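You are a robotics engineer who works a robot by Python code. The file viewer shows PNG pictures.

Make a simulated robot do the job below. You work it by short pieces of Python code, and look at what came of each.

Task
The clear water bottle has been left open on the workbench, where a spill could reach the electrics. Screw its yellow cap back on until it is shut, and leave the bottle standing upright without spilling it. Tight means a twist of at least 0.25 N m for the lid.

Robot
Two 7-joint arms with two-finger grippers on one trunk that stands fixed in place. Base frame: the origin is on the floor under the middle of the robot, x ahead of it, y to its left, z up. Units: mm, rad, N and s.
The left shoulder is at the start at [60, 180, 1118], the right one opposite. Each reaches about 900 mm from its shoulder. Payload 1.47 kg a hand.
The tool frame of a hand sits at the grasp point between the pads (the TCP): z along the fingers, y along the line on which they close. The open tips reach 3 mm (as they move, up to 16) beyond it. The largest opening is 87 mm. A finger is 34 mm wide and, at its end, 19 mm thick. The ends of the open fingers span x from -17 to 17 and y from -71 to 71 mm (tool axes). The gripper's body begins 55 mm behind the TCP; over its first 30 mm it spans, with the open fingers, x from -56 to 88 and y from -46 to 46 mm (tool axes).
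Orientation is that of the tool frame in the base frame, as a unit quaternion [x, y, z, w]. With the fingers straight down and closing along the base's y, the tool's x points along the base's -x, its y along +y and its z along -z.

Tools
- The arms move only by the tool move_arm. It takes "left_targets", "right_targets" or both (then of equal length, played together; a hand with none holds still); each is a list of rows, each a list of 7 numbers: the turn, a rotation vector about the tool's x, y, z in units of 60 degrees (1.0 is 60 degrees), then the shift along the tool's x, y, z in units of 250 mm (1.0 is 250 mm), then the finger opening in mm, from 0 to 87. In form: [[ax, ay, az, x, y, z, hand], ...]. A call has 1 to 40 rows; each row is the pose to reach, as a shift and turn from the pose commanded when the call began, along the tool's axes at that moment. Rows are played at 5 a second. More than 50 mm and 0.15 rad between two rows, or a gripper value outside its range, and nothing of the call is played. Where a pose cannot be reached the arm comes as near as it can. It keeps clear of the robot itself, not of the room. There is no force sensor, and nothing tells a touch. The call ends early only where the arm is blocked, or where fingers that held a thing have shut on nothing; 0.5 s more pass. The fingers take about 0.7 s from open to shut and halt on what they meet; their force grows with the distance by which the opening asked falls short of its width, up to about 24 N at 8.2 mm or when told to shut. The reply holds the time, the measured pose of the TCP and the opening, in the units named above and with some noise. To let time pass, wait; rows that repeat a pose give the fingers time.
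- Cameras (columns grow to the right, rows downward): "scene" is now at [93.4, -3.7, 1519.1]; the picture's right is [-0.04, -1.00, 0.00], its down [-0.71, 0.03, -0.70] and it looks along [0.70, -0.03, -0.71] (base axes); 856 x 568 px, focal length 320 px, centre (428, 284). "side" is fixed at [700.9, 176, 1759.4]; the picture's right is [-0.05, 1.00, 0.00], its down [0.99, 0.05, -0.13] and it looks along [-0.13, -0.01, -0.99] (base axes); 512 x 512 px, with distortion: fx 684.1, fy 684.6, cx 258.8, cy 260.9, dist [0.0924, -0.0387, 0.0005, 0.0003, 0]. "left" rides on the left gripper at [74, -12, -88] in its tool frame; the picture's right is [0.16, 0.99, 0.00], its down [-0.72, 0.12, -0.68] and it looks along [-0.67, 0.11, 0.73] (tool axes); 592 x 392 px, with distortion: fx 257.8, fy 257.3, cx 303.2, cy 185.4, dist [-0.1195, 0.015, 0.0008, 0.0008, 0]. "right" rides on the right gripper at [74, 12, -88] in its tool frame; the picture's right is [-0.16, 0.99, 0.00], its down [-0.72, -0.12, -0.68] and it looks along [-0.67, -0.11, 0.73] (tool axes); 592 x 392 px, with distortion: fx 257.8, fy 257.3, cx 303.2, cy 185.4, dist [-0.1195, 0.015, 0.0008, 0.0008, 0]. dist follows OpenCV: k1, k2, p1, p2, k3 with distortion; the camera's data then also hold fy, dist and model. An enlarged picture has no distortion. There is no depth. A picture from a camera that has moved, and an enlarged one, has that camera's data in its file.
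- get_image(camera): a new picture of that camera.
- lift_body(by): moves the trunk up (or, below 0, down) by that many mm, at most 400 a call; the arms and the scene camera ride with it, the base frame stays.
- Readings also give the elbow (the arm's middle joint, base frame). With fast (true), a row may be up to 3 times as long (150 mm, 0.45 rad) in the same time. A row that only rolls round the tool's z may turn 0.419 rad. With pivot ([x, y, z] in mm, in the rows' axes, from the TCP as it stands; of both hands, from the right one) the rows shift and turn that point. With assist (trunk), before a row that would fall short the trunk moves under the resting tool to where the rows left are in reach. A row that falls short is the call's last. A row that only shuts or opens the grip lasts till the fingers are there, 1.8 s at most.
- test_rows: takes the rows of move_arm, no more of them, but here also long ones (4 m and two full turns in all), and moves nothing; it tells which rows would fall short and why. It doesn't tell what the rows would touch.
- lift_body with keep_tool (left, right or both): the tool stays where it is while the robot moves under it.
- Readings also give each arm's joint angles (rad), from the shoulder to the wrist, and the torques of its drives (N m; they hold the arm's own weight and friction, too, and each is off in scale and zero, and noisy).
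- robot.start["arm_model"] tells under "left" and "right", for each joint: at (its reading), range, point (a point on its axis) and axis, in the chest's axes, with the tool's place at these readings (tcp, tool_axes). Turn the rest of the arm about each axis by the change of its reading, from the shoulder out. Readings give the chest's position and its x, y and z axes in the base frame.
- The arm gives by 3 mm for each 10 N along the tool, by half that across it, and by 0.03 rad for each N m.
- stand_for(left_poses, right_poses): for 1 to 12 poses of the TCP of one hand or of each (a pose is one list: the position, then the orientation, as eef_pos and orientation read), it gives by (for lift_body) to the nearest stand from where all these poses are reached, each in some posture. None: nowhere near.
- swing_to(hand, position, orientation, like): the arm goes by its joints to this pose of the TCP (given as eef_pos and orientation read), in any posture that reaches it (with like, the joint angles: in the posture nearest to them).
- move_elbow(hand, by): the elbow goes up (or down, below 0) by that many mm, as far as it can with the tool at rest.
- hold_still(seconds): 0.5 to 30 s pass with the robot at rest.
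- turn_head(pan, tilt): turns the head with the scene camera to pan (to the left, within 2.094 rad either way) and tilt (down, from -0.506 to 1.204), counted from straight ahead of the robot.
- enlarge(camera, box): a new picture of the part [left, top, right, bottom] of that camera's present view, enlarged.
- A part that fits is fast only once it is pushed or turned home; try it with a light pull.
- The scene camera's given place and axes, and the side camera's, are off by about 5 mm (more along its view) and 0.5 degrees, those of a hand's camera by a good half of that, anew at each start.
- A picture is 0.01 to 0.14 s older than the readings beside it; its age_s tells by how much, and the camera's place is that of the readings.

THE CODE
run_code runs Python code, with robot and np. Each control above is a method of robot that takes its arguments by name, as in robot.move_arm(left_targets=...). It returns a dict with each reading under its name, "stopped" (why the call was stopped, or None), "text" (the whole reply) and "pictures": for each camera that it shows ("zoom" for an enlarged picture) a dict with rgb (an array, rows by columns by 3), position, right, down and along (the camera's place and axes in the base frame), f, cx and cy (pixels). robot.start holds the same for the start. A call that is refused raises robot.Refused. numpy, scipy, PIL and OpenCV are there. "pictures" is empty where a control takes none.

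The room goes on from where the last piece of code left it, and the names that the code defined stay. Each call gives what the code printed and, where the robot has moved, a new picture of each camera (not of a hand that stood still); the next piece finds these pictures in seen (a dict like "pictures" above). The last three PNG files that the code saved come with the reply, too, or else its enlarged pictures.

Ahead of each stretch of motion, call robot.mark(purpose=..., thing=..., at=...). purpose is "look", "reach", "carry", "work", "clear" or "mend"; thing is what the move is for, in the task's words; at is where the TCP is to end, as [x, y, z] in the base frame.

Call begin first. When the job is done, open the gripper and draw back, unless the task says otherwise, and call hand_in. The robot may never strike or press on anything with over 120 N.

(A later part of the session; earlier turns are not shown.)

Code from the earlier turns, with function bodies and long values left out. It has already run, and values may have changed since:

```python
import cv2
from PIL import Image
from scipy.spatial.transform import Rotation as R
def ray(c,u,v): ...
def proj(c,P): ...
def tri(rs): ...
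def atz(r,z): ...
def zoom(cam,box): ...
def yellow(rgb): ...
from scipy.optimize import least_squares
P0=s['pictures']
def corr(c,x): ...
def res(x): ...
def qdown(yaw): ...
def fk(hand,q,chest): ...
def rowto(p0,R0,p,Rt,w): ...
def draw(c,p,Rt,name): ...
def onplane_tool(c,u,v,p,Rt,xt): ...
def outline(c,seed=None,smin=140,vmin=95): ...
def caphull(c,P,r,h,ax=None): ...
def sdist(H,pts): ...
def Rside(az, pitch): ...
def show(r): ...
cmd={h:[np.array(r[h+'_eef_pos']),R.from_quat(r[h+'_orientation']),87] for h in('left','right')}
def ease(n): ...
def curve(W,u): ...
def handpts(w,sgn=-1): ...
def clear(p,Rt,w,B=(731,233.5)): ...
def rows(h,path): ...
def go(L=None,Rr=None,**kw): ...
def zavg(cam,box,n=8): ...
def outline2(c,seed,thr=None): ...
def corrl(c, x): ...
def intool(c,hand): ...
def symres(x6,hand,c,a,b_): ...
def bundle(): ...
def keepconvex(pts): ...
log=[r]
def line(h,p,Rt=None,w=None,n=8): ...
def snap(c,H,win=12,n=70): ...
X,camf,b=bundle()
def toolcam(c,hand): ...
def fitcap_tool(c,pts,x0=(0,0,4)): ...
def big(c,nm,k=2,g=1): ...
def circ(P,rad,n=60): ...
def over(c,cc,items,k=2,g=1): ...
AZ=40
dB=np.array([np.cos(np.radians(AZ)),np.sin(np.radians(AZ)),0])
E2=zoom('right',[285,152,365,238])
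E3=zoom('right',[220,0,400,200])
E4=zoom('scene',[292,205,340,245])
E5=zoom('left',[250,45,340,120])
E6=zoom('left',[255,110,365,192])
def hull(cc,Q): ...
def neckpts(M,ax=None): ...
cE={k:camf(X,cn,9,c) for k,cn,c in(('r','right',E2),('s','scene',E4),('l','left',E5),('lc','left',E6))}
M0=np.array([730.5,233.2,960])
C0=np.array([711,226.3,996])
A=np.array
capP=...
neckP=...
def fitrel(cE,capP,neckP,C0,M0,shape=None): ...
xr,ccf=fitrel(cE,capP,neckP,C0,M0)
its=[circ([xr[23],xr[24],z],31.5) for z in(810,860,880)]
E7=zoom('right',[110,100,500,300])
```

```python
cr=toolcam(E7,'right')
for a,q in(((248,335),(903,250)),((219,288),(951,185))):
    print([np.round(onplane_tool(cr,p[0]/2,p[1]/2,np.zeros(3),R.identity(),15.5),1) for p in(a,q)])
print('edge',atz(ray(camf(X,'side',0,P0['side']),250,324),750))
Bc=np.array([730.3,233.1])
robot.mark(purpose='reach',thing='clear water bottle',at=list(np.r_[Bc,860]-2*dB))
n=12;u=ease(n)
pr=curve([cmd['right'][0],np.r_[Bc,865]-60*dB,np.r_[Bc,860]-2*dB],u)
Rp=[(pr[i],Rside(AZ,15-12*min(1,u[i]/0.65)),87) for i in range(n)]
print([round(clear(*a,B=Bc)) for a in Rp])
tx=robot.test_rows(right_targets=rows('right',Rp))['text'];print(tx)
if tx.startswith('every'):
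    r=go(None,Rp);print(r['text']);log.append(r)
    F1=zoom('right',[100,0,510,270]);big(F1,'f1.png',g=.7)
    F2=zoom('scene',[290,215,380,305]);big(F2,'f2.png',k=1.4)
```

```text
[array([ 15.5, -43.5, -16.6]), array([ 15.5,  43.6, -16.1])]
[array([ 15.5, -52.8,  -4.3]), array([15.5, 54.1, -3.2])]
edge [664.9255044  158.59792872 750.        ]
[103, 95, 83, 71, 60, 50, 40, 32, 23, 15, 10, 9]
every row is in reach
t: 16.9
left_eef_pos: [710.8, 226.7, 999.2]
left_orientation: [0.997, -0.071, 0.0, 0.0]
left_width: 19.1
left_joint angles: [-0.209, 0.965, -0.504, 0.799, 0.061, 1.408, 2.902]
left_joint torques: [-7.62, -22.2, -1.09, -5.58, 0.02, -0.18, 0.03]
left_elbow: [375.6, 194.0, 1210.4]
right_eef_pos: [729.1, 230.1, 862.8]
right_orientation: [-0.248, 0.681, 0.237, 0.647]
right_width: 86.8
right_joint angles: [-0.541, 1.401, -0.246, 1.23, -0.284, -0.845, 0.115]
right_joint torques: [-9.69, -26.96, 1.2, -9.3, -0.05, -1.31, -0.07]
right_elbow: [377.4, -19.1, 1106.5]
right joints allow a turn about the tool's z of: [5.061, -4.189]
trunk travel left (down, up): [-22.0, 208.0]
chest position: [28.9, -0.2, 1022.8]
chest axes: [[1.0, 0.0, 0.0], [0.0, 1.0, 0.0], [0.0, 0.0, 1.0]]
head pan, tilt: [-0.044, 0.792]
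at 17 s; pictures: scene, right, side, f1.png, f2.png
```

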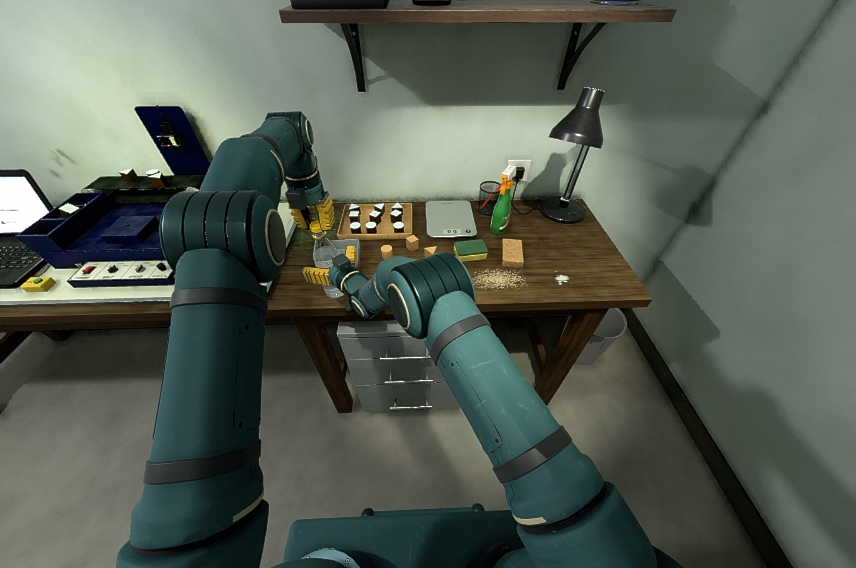

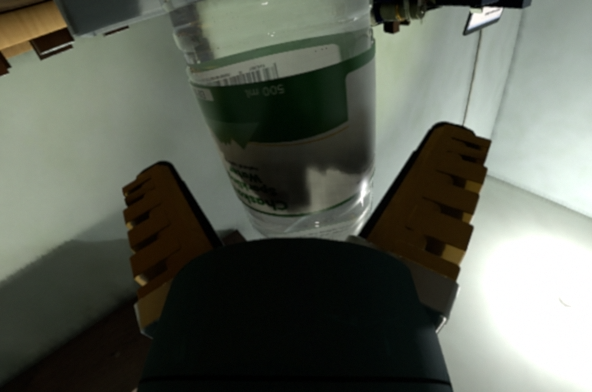

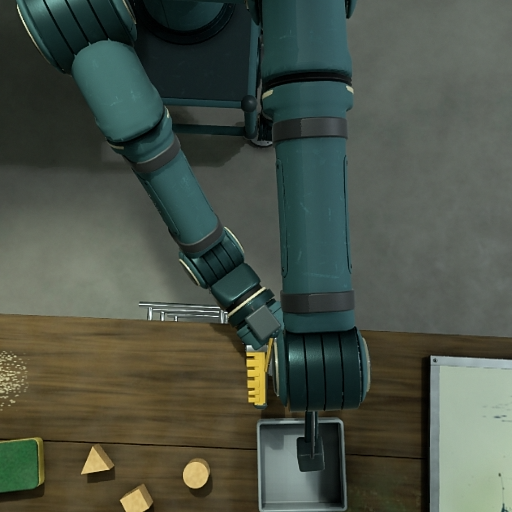

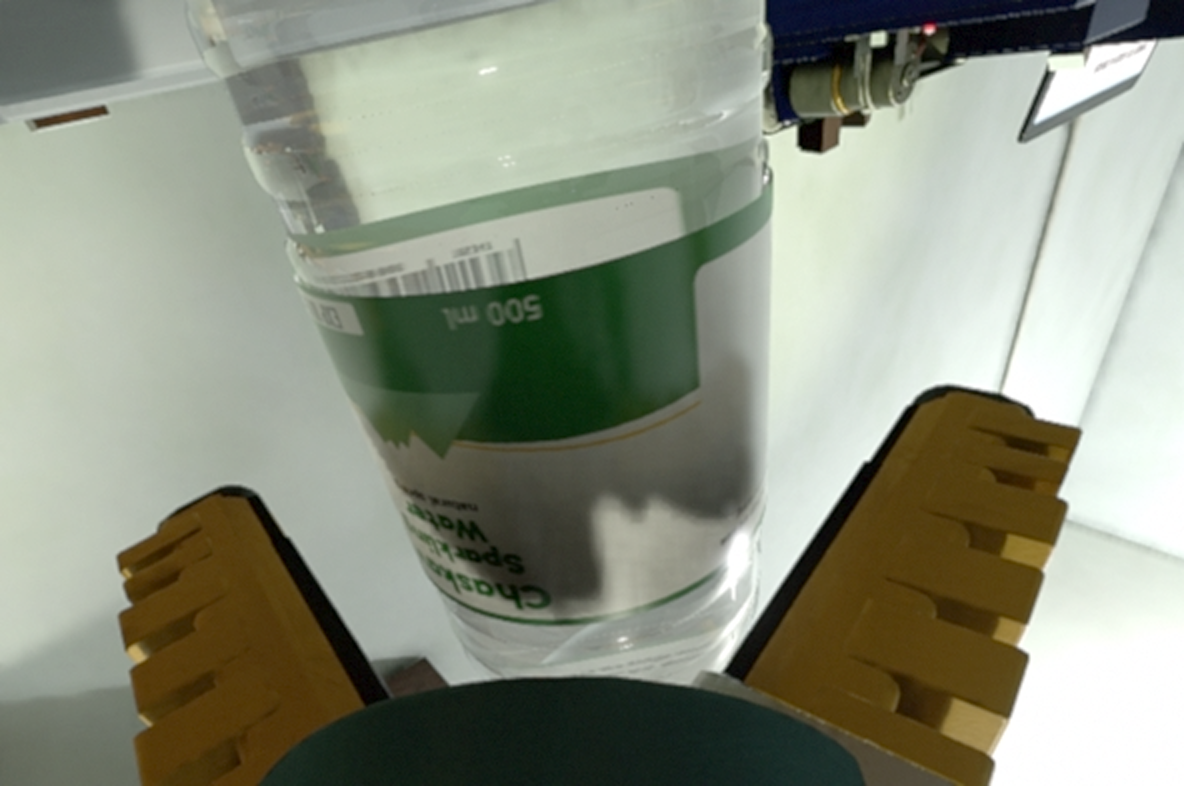

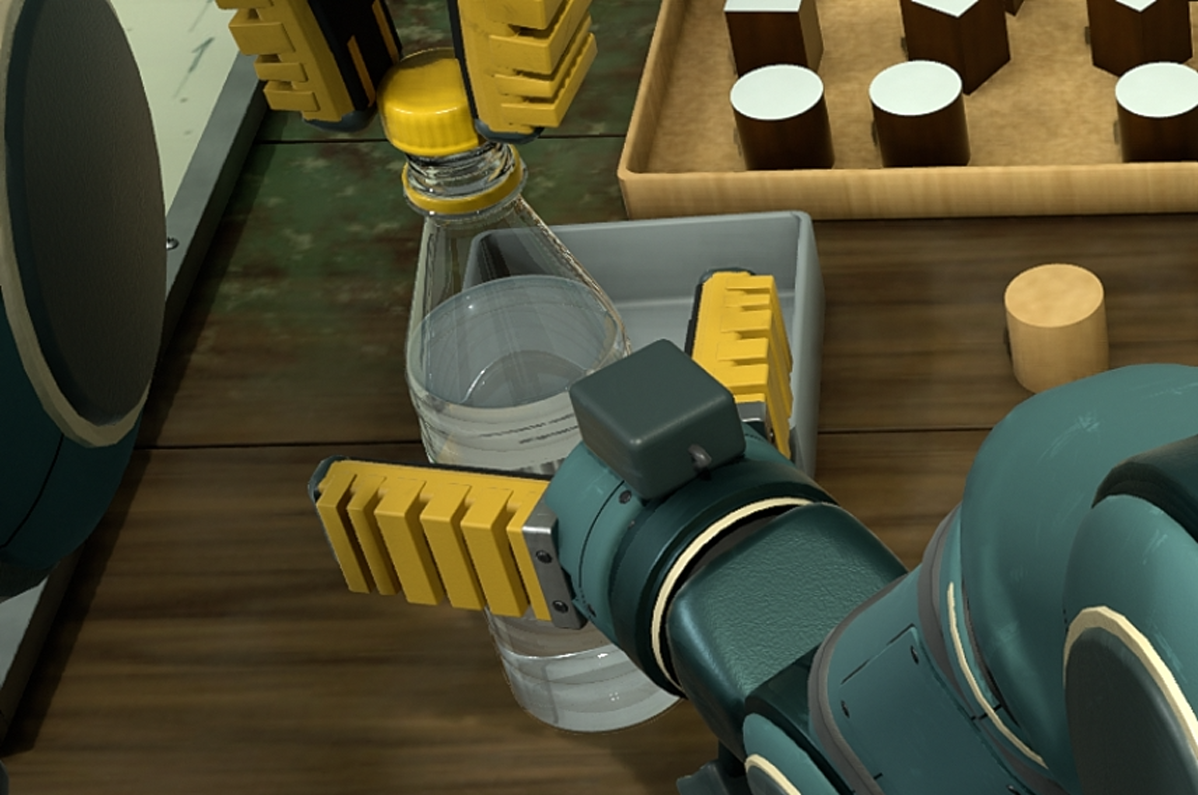

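```python
def cylfit(c,pts):
    cc=toolcam(c,'right');rs=[ray(cc,*p) for p in pts]
    def res(x):
        a=A([1,x[2],x[3]]);a/=np.linalg.norm(a);P=A([0,x[0],x[1]])
        return [abs((o-P)@np.cross(d,a))/np.linalg.norm(np.cross(d,a))-31.6 for o,d in rs]
    f=least_squares(res,[0,2,0,0.05]);return f.x.round(3),f.fun.round(2)
print(cylfit(F1,A([(298,285),(350,400),(385,475),(435,585),(772,180),(771,300),(769,400),(766,495)])/2))
```

```text
(array([ 1.438,  2.577, -0.01 ,  0.036]), array([-0.02,  0.05, -0.04,  0.  , -0.09,  0.08,  0.09, -0.08]))
at 17 s; pictures: none, as the robot has not moved
```

```python
p1=cmd['right'][0]+cmd['right'][1].apply([0,1.4,0])+3*dB
Rp=line('right',p1,Rside(AZ,1),72,3)
Rp+=[(p1,Rside(AZ,1),w) for w in(66,60,54)]
r=go(None,Rp);print(r['text']);log.append(r)
H4=zoom('scene',[292,205,340,245]);H5=zoom('left',[250,45,340,120]);H1=zoom('right',[100,0,510,270])
big(H1,'h1.png',g=.7)
Image.fromarray(np.hstack([E4['rgb'],H4['rgb']])).save('h4.png');big(H5,'h5.png',g=.7)
```

```text
t: 19.5
left_eef_pos: [710.9, 226.6, 999.1]
left_orientation: [0.997, -0.071, 0.0, 0.0]
left_width: 19.1
left_joint angles: [-0.209, 0.965, -0.504, 0.799, 0.061, 1.408, 2.902]
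left_joint torques: [-7.62, -22.34, -1.04, -5.55, 0.0, -0.15, 0.02]
left_elbow: [375.6, 194.0, 1210.4]
right_eef_pos: [730.7, 235.8, 861.0]
right_orientation: [-0.245, 0.671, 0.239, 0.657]
right_width: 59.3
right_joint angles: [-0.541, 1.422, -0.243, 1.206, -0.274, -0.869, 0.105]
right_joint torques: [-10.09, -27.46, 1.54, -8.99, -0.12, -1.45, -0.11]
right_elbow: [376.0, -17.3, 1103.3]
right joints allow a turn about the tool's z of: [4.887, -4.189]
trunk travel left (down, up): [-22.0, 208.0]
chest position: [28.9, -0.2, 1022.8]
chest axes: [[1.0, 0.0, 0.0], [0.0, 1.0, 0.0], [0.0, 0.0, 1.0]]
head pan, tilt: [-0.044, 0.792]
at 20 s; pictures: scene, right, side, h1.png, h4.png, h5.png
```

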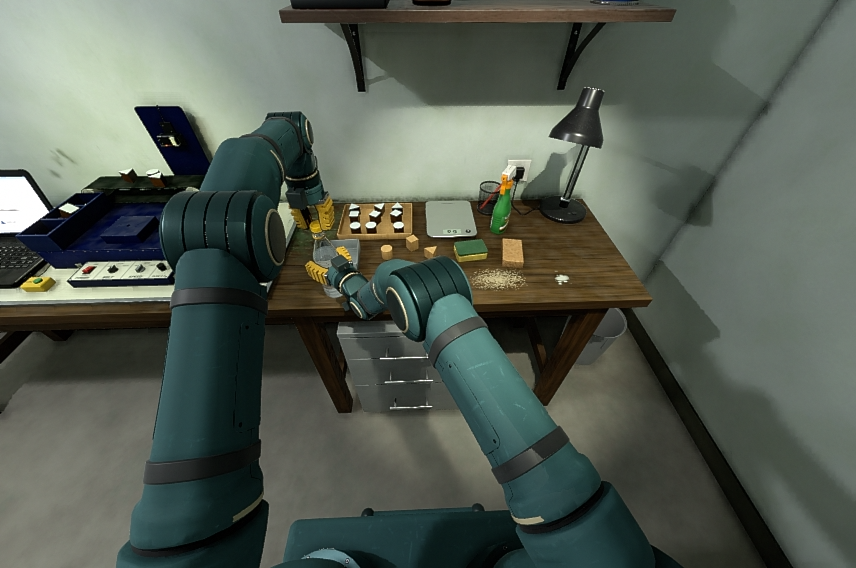

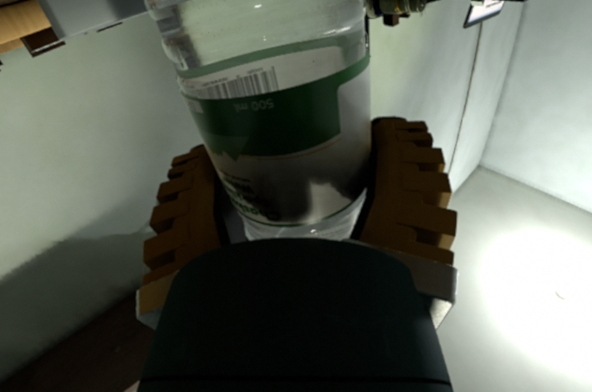

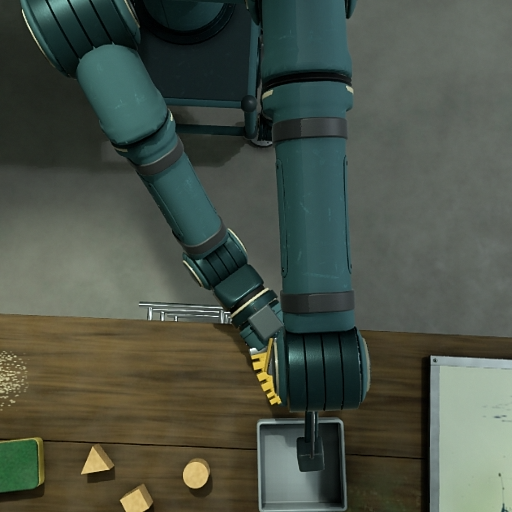

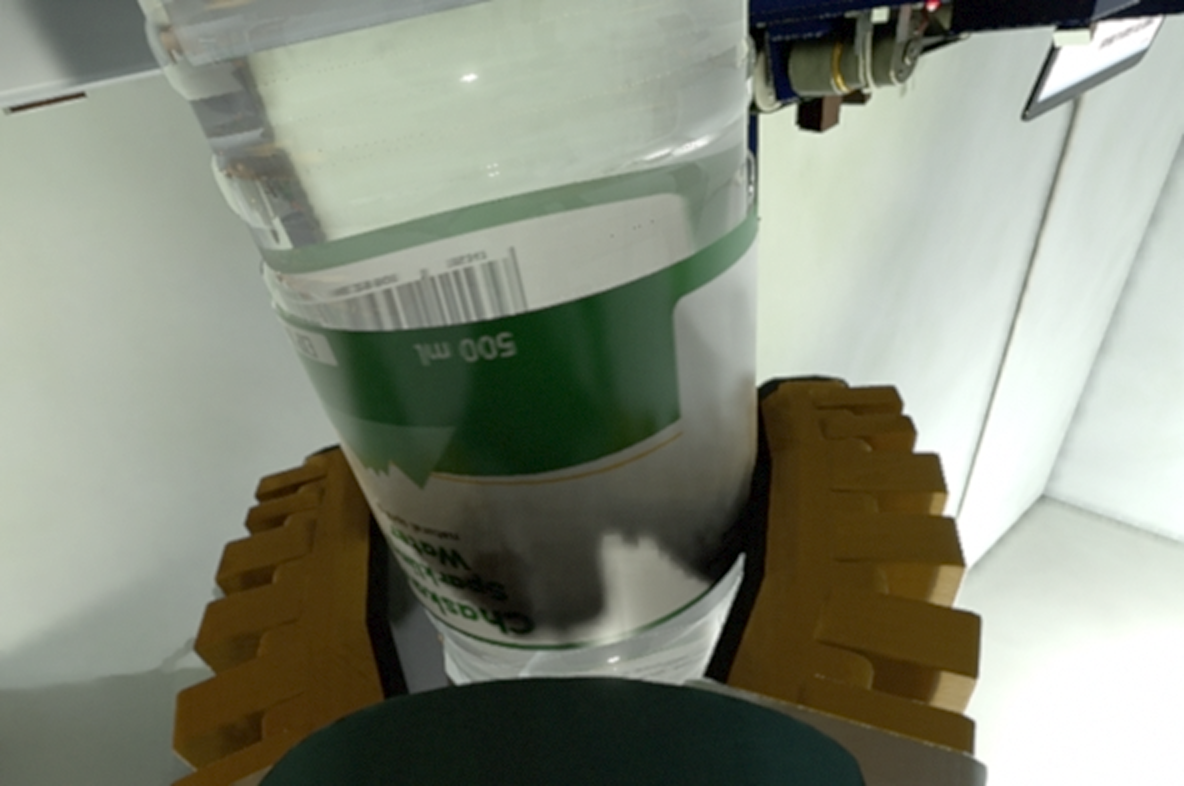

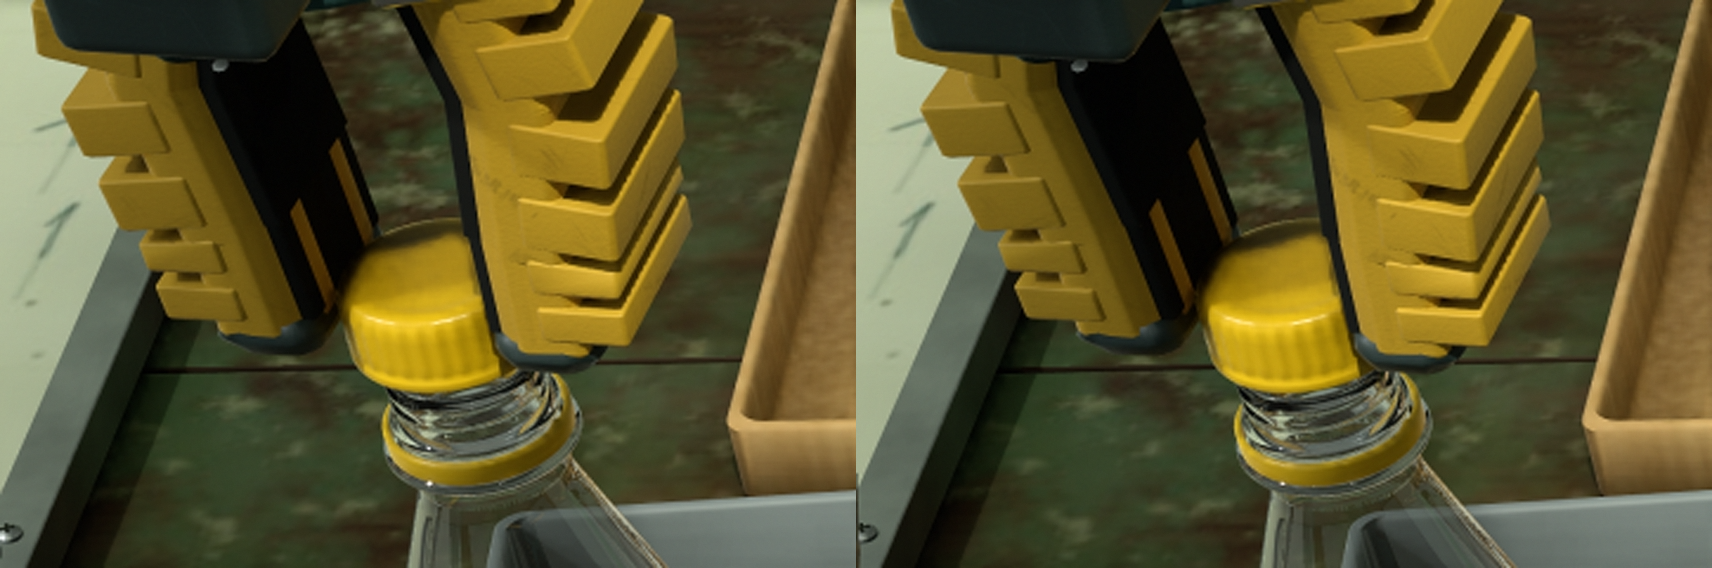

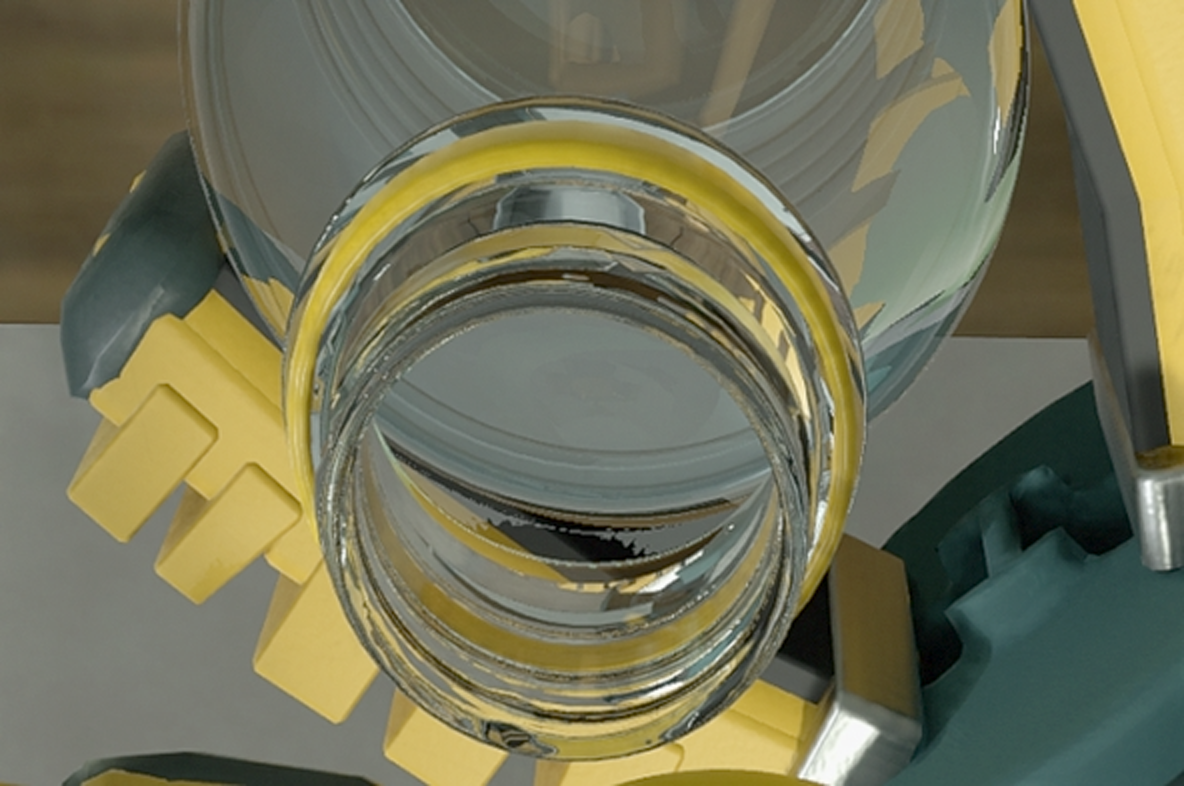

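```python
cl=ccf(xr,'l')
sh=atz(ray(cl,(590-22)/2,(510+12)/2),962.8)-atz(ray(cl,590/2,510/2),962.8);print(sh)
Mo=xr[23:26]+sh
T=cmd['left'][0]+(Mo-xr[18:21]);print('cap top at mouth level',T)
robot.mark(purpose='carry',thing='yellow cap',at=[T[0],T[1],974])
n=7;u=ease(n)
pl=curve([cmd['left'][0],[T[0]-4,T[1]-1.5,994],[T[0],T[1],984]],u)
r=go([(p,cmd['left'][1],0) for p in pl]);print(r['text']);log.append(r)
J4=zoom('scene',[292,205,340,245]);J6=zoom('left',[245,90,375,195])
big(J4,'j4.png',k=1.4,g=.8);big(J6,'j6.png',g=.7)
```

```text
[-0.6331035   1.11128858  0.        ]
cap top at mouth level [729.65424207 233.98700283 969.62374295]
t: 21.2
left_eef_pos: [730.0, 235.2, 982.9]
left_orientation: [0.997, -0.071, 0.0, 0.0]
left_width: 19.1
left_joint angles: [-0.145, 1.065, -0.492, 0.625, 0.08, 1.47, 2.892]
left_joint torques: [-7.8, -23.86, -1.0, -5.57, 0.04, -0.22, 0.01]
left_elbow: [393.8, 199.4, 1170.5]
right_eef_pos: [730.6, 235.8, 861.0]
right_orientation: [-0.246, 0.671, 0.24, 0.657]
right_width: 59.9
right_joint angles: [-0.541, 1.422, -0.243, 1.206, -0.274, -0.869, 0.105]
right_joint torques: [-10.66, -27.9, 1.5, -8.88, -0.08, -1.38, -0.11]
right_elbow: [375.5, -15.4, 1102.7]
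left joints allow a turn about the tool's z of: [6.109, -0.175]
trunk travel left (down, up): [-22.0, 208.0]
chest position: [28.9, -0.2, 1022.8]
chest axes: [[1.0, 0.0, 0.0], [0.0, 1.0, 0.0], [0.0, 0.0, 1.0]]
head pan, tilt: [-0.044, 0.792]
at 21 s; pictures: scene, left, side, j4.png, j6.png
```

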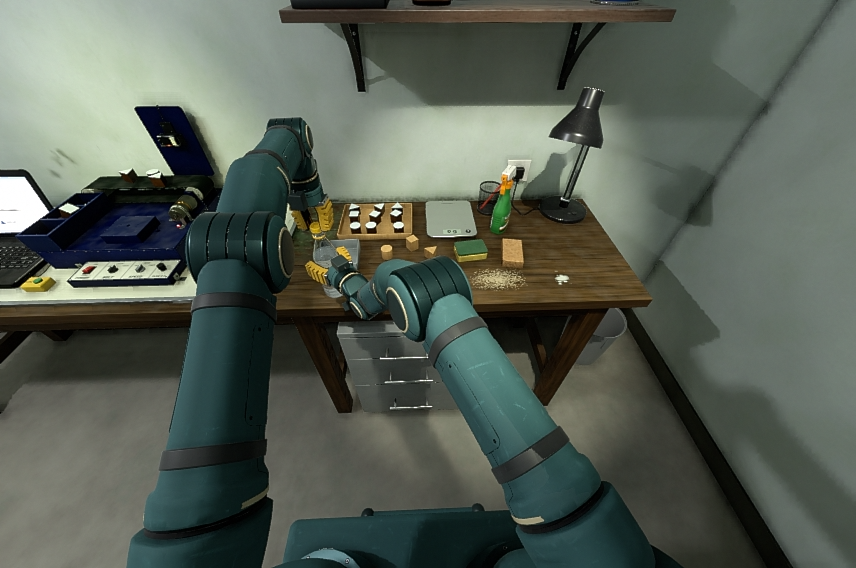

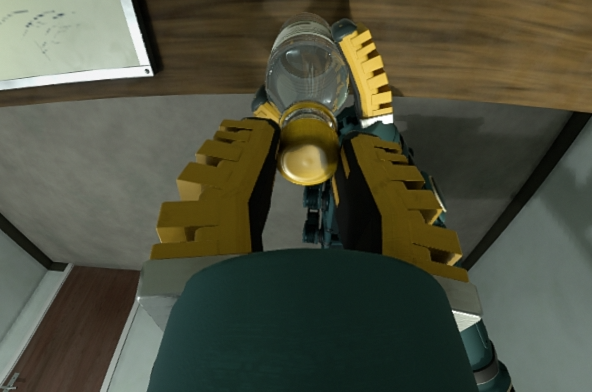

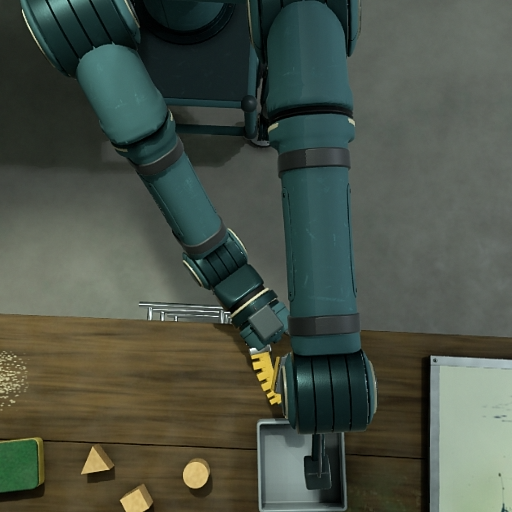

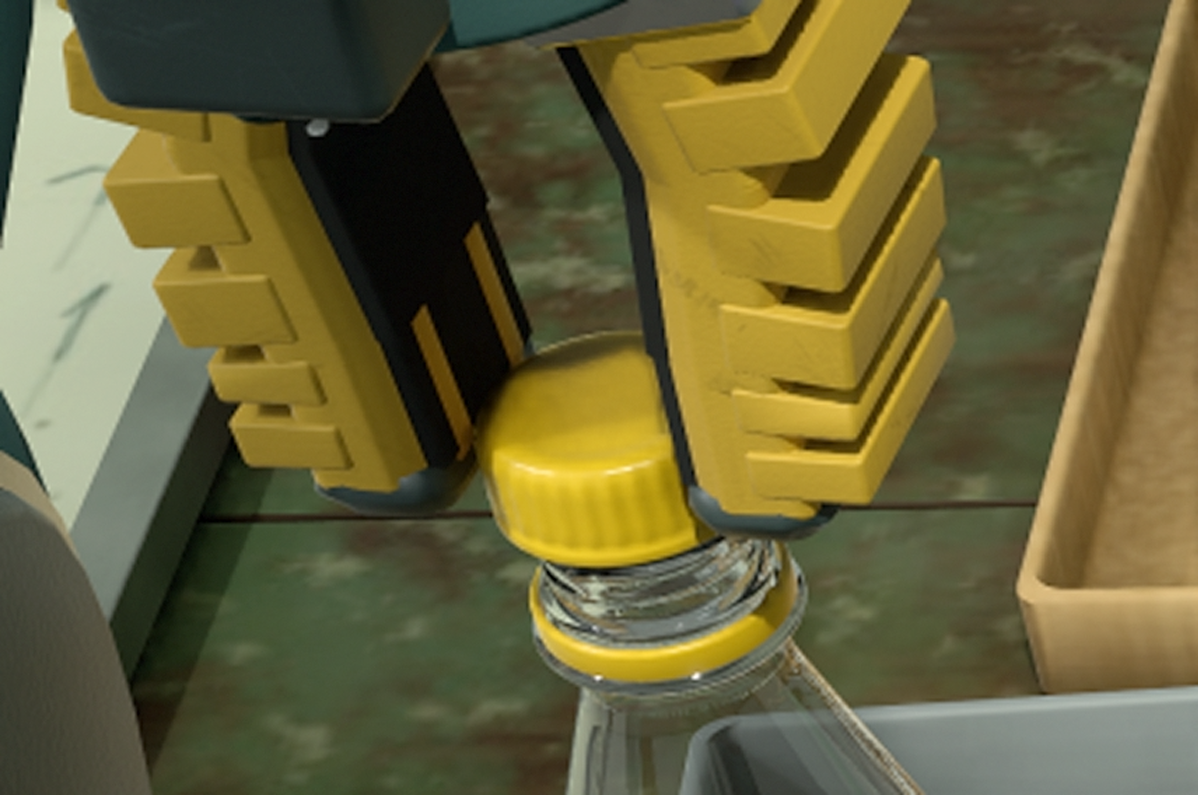

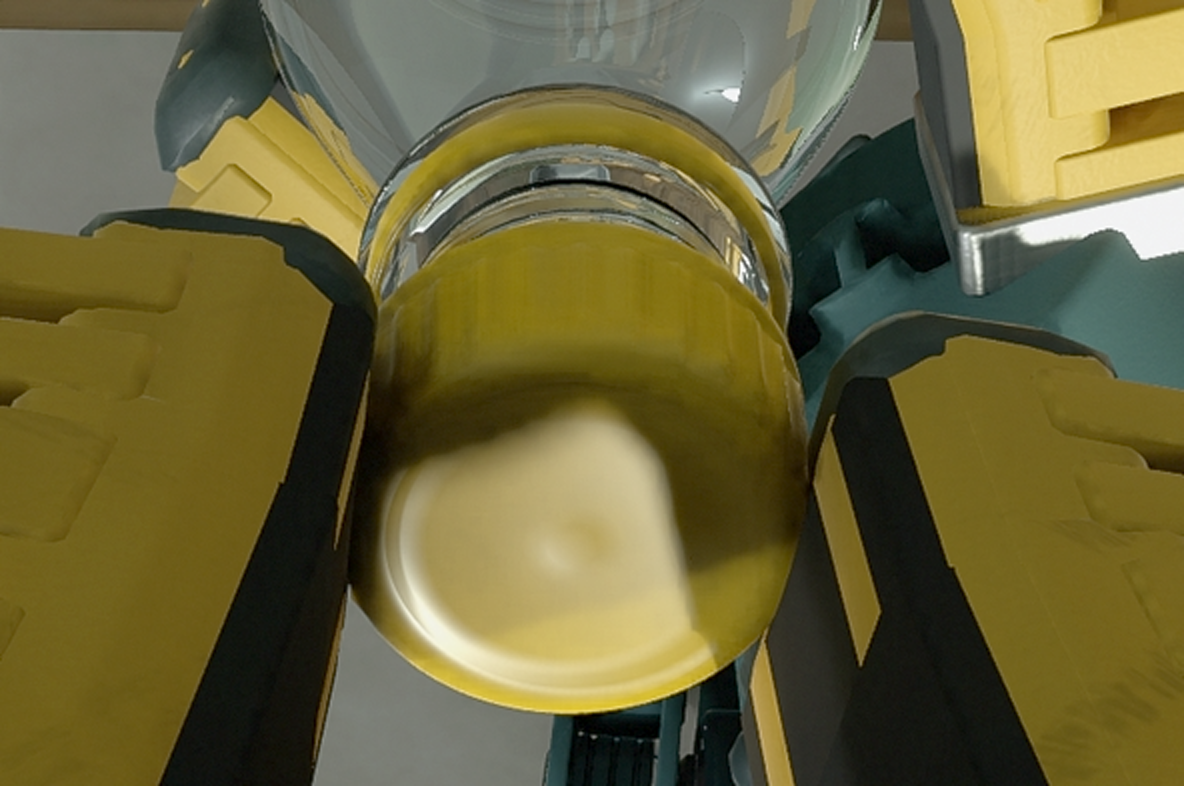

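```python
def cams2(Jl,Js):
    return {'l':corrl(camf(X,'left',9,Jl),xr[0:6]*[1,1,1,.001,.001,.001]),'s':corrl(camf(X,'scene',9,Js),xr[12:18]*[1,1,1,.001,.001,.001])}
cP={'l':A([(590,221),(510,230),(440,258),(392,294),(670,235),(735,274),(780,327),(802,390),(360,612),(410,668),(480,702),(560,714),(640,706),(710,676),(760,630)])/2,
's':A([(535,353),(580,336),(630,330),(487,492),(506,536),(550,561),(610,568),(665,560),(712,541)])/1.4}
nP={'l':A([(580,84),(500,95),(430,133),(380,191),(360,250),(660,99),(725,141),(772,202),(792,280)])/2,
's':A([(531,628),(554,670),(614,694),(674,692),(744,670),(792,634),(809,592)])/1.4}
xj,_=fitrel(cams2(J6,J4),cP,nP,Mo+[0,0,14],Mo,shape=xr[26:29])
```

```text
cost 7.934892126712908 [[-0.   0.1  0.1  0.4  0.3  0.4]
 [ 0.   0.  -0.   0.  -0.   0. ]
 [-0.  -0.4  0.8 -0.4 -0.4  1. ]]
cap [730.29 233.84 976.7 ] tilt deg [ 2.66 -1.19] [1.07 0.69]
mouth [730.27 233.8  962.71] [12.38 16.23 16.4 ] mouth-cap [ -0.01  -0.03 -13.99] [0.14 0.2  0.19]
at 21 s; pictures: none, as the robot has not moved
```

```python
r=go(line('left',[T[0],T[1],974],n=5));print(r['text']);log.append(r)
K4=zoom('scene',[292,205,340,245]);K6=zoom('left',[245,90,375,195])
big(K4,'k4.png',k=1.4,g=.8);big(K6,'k6.png',g=.7)
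```

```text
t: 22.4
left_eef_pos: [729.6, 235.4, 974.7]
left_orientation: [0.997, -0.071, 0.0, 0.001]
left_width: 19.1
left_joint angles: [-0.148, 1.061, -0.492, 0.66, 0.08, 1.44, 2.89]
left_joint torques: [-7.36, -22.06, -1.12, -4.85, -0.03, -0.28, 0.03]
left_elbow: [391.8, 203.4, 1171.6]
right_eef_pos: [730.4, 236.0, 860.9]
right_orientation: [-0.245, 0.672, 0.239, 0.656]
right_width: 59.9
right_joint angles: [-0.541, 1.422, -0.243, 1.206, -0.274, -0.869, 0.105]
right_joint torques: [-10.06, -27.52, 1.47, -9.63, -0.12, -1.57, -0.17]
right_elbow: [375.5, -15.4, 1102.7]
left joints allow a turn about the tool's z of: [6.109, -0.175]
trunk travel left (down, up): [-22.0, 208.0]
chest position: [28.8, -0.2, 1022.8]
chest axes: [[1.0, 0.0, 0.0001], [0.0, 1.0, 0.0], [-0.0001, 0.0, 1.0]]
head pan, tilt: [-0.044, 0.792]
at 22 s; pictures: scene, left, side, k4.png, k6.png
```

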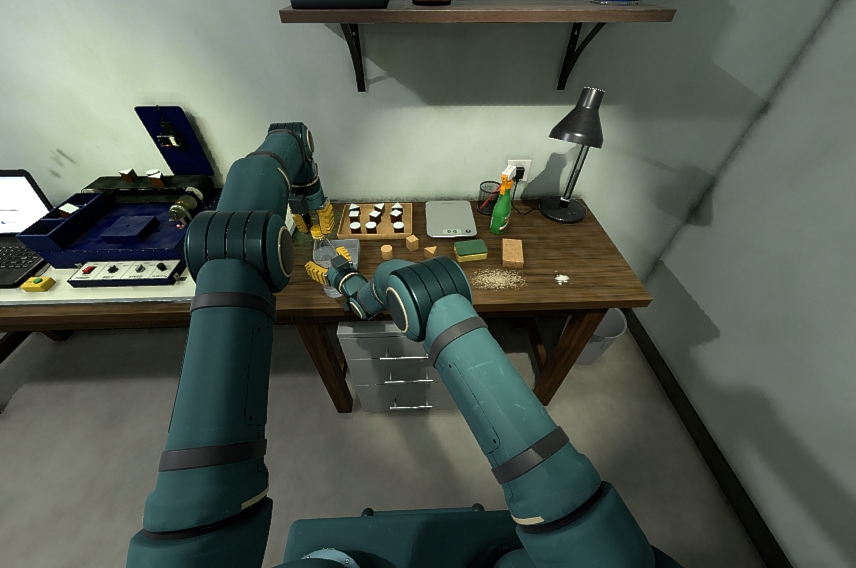

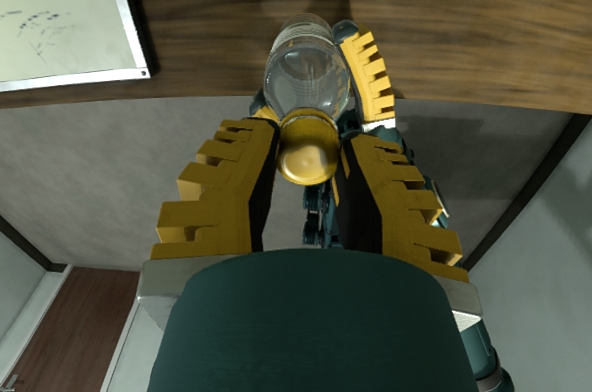

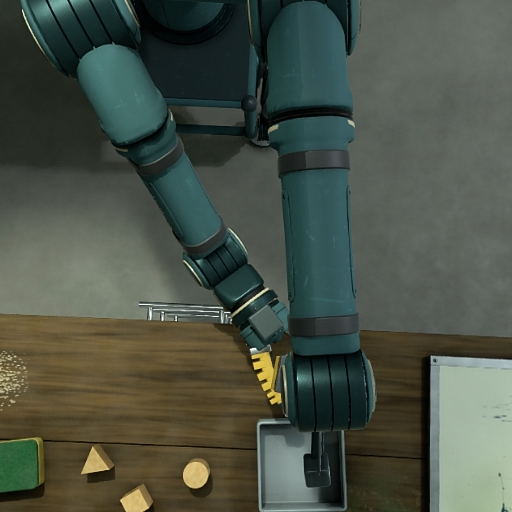

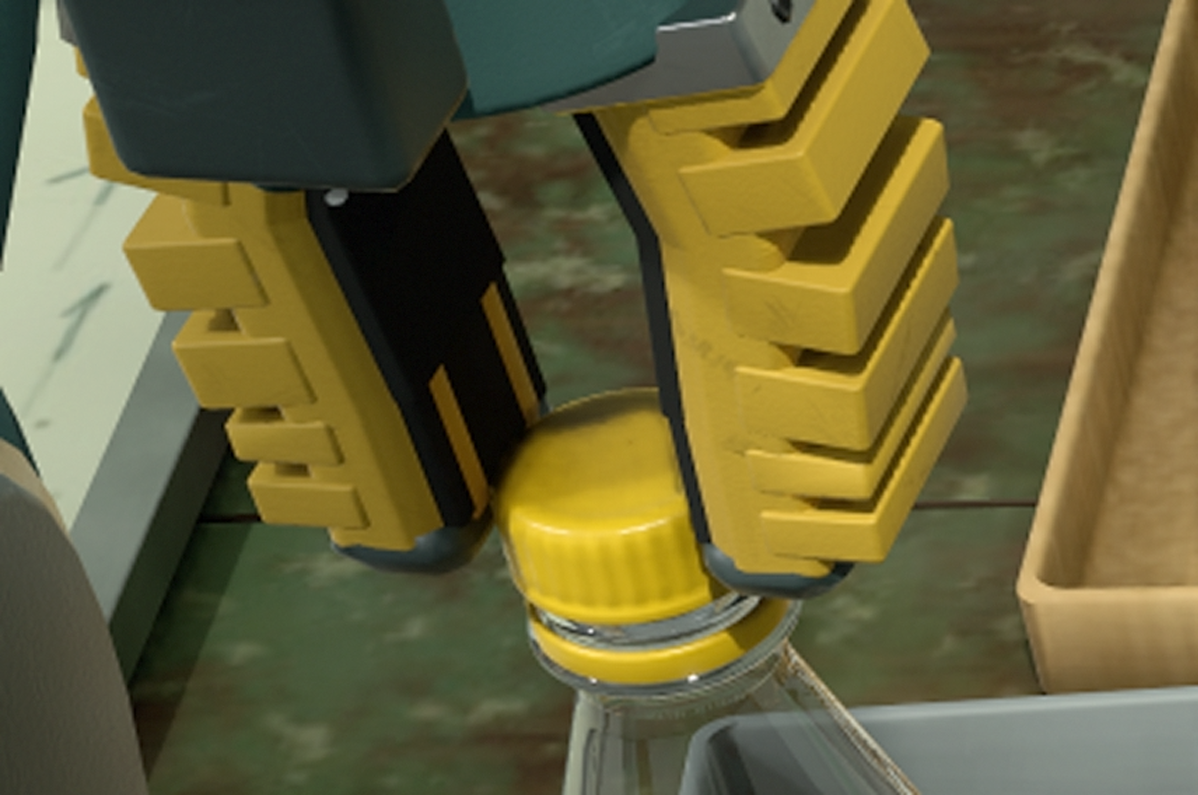

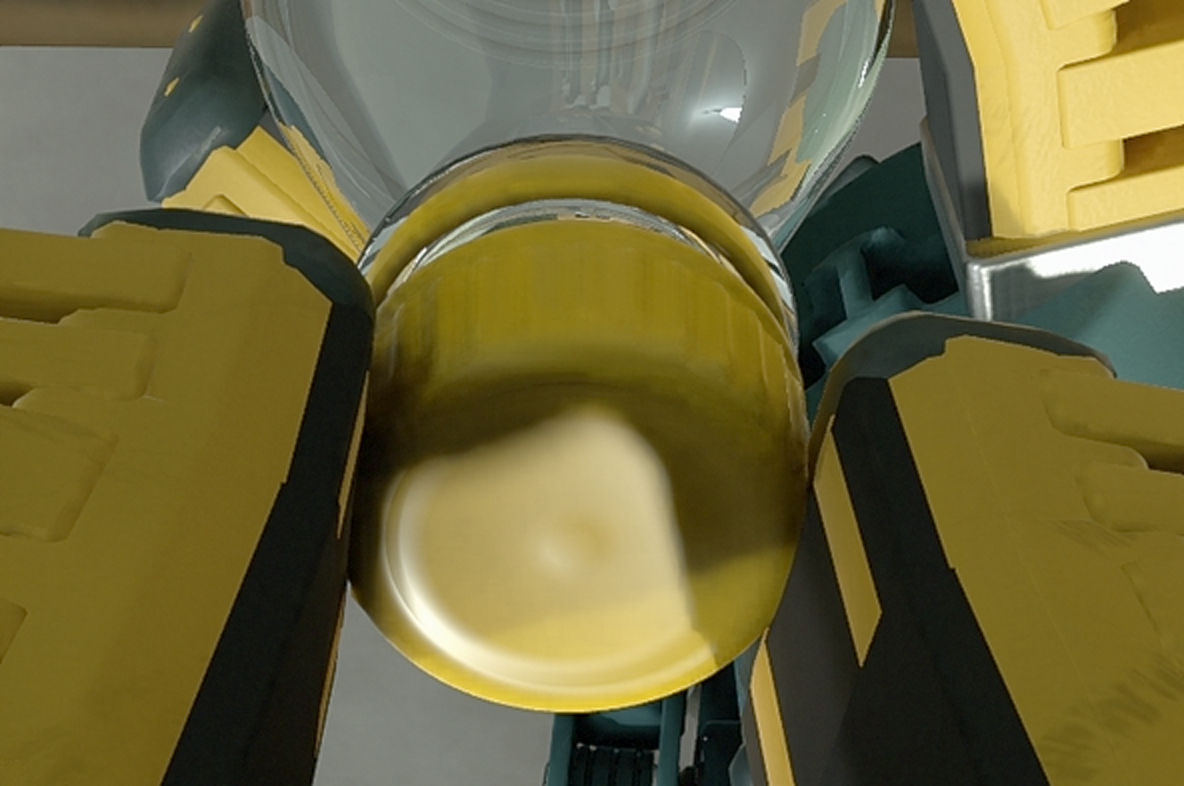

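```python
robot.mark(purpose='work',thing='yellow cap',at=[T[0],T[1],970])
def twist(ang,dz,w,step=0.26,wfun=None):
    for st in (step,0.145):
        n=max(2,int(np.ceil(abs(ang)/st/0.78)));
        if n>40:continue
        rw=[[0,0,ang*u/(np.pi/3),0,0,dz*u/250,w] for u in ease(n)]
        try:
            r=robot.move_arm(left_targets=rw);break
        except robot.Refused as e:print('refused',e)
    else:raise RuntimeError('not played')
    cmd['left']=[cmd['left'][0]-[0,0,dz],cmd['left'][1]*R.from_rotvec([0,0,ang]),w]
    log.append(r);return r
def brief(r):
    Rm=R.from_quat(r['left_orientation'])
    print(r['t'],r['stopped'],'L',r['left_eef_pos'],'cmd',cmd['left'][0].round(1),'rot err',(cmd['left'][1].inv()*Rm).as_rotvec().round(4),'w',r['left_width'])
    print(' q',r['left_joint angles'],'tq',r['left_joint torques'])
    print(' R',r['right_eef_pos'],r['right_orientation'],r['right_width'],r['right_joint torques'])
    print(' ',[l for l in r['text'].split('\n') if 'allow' in l])
r=twist(np.pi,2.0,0);brief(r)
L4=zoom('scene',[292,205,340,245]);L6=zoom('left',[245,90,375,195])
big(L4,'l4.png',k=1.4,g=.8);big(L6,'l6.png',g=.7)
```

```text
26.1 None L [729.1, 233.9, 973.0] cmd [729.7 234.  972. ] rot err [-0.0041 -0.0017  0.0004] w 19.4
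 q [-0.009, 1.025, -0.037, 0.672, -0.325, 1.445, -0.11] tq [-7.81, -21.81, 1.3, -4.58, 0.22, 0.0, 0.04]
 R [730.4, 235.7, 860.9] [-0.244, 0.671, 0.24, 0.658] 59.5 [-11.59, -27.73, 1.85, -9.38, -0.29, -1.4, -0.19]
  ["left joints allow a turn about the tool's z of: [2.967, -3.316]"]
at 26 s; pictures: scene, left, side, l4.png, l6.png
```

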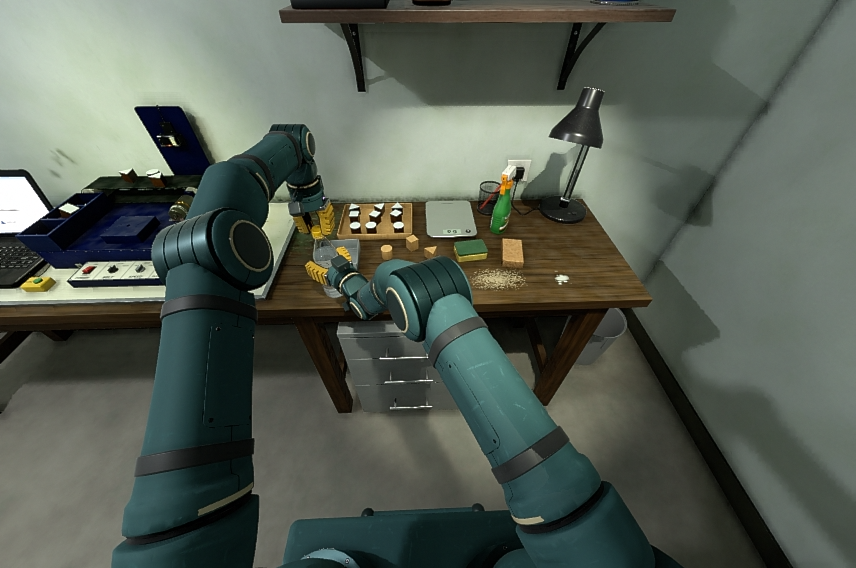

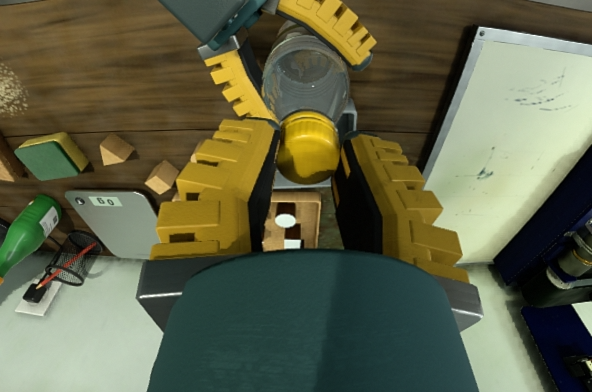

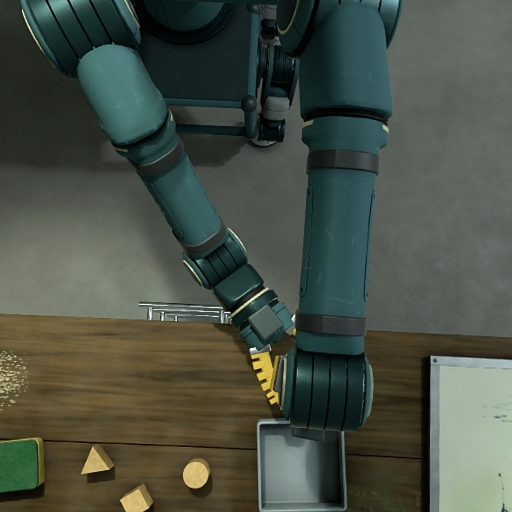

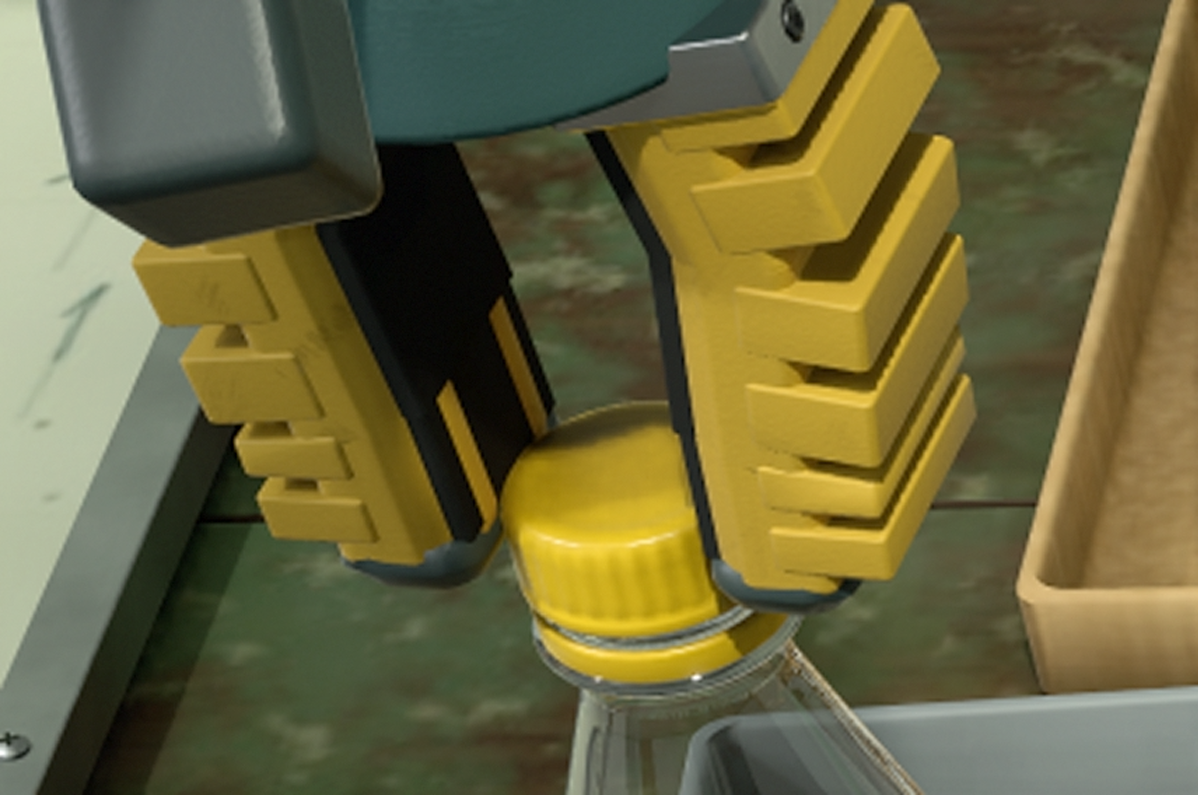

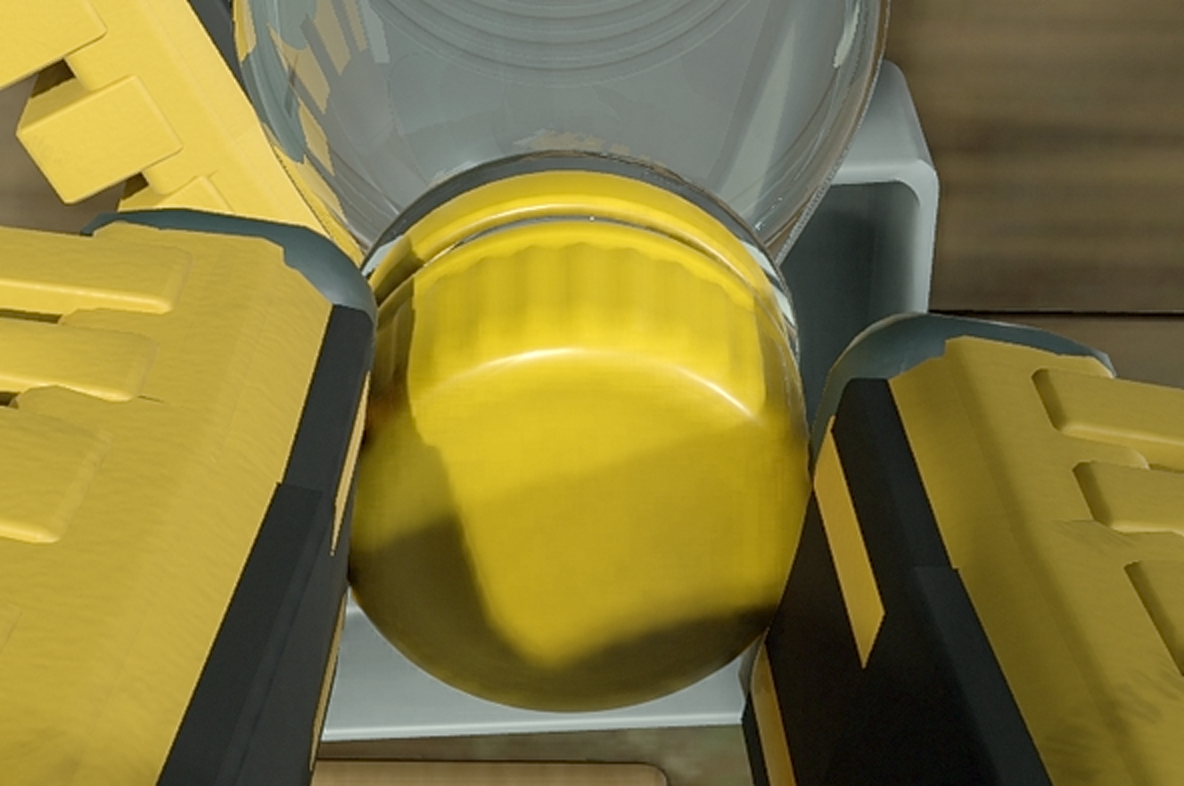

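```python
r=twist(2.75,1.4,0);brief(r)
M4=zoom('scene',[292,205,340,245]);M6=zoom('left',[245,90,375,195]);M1=zoom('right',[100,0,510,270])
big(M4,'l4.png',k=1.4,g=.8);big(M6,'l6.png',g=.7);big(M1,'l1.png',g=.7)
```

```text
29.2 None L [729.0, 235.6, 971.5] cmd [729.7 234.  970.6] rot err [ 0.0012  0.0062 -0.0089] w 20.2
 q [0.119, 1.051, 0.368, 0.658, -0.672, 1.508, -2.747] tq [-9.77, -22.29, 3.63, -2.29, 0.48, -0.02, -0.31]
 R [729.7, 233.5, 862.2] [-0.243, 0.672, 0.236, 0.658] 59.1 [-12.62, -27.05, 3.13, -9.63, -0.61, -1.57, -0.07]
  ["left joints allow a turn about the tool's z of: [0.175, -6.109]"]
at 29 s; pictures: scene, right, left, side, l4.png, l6.png, l1.png
```

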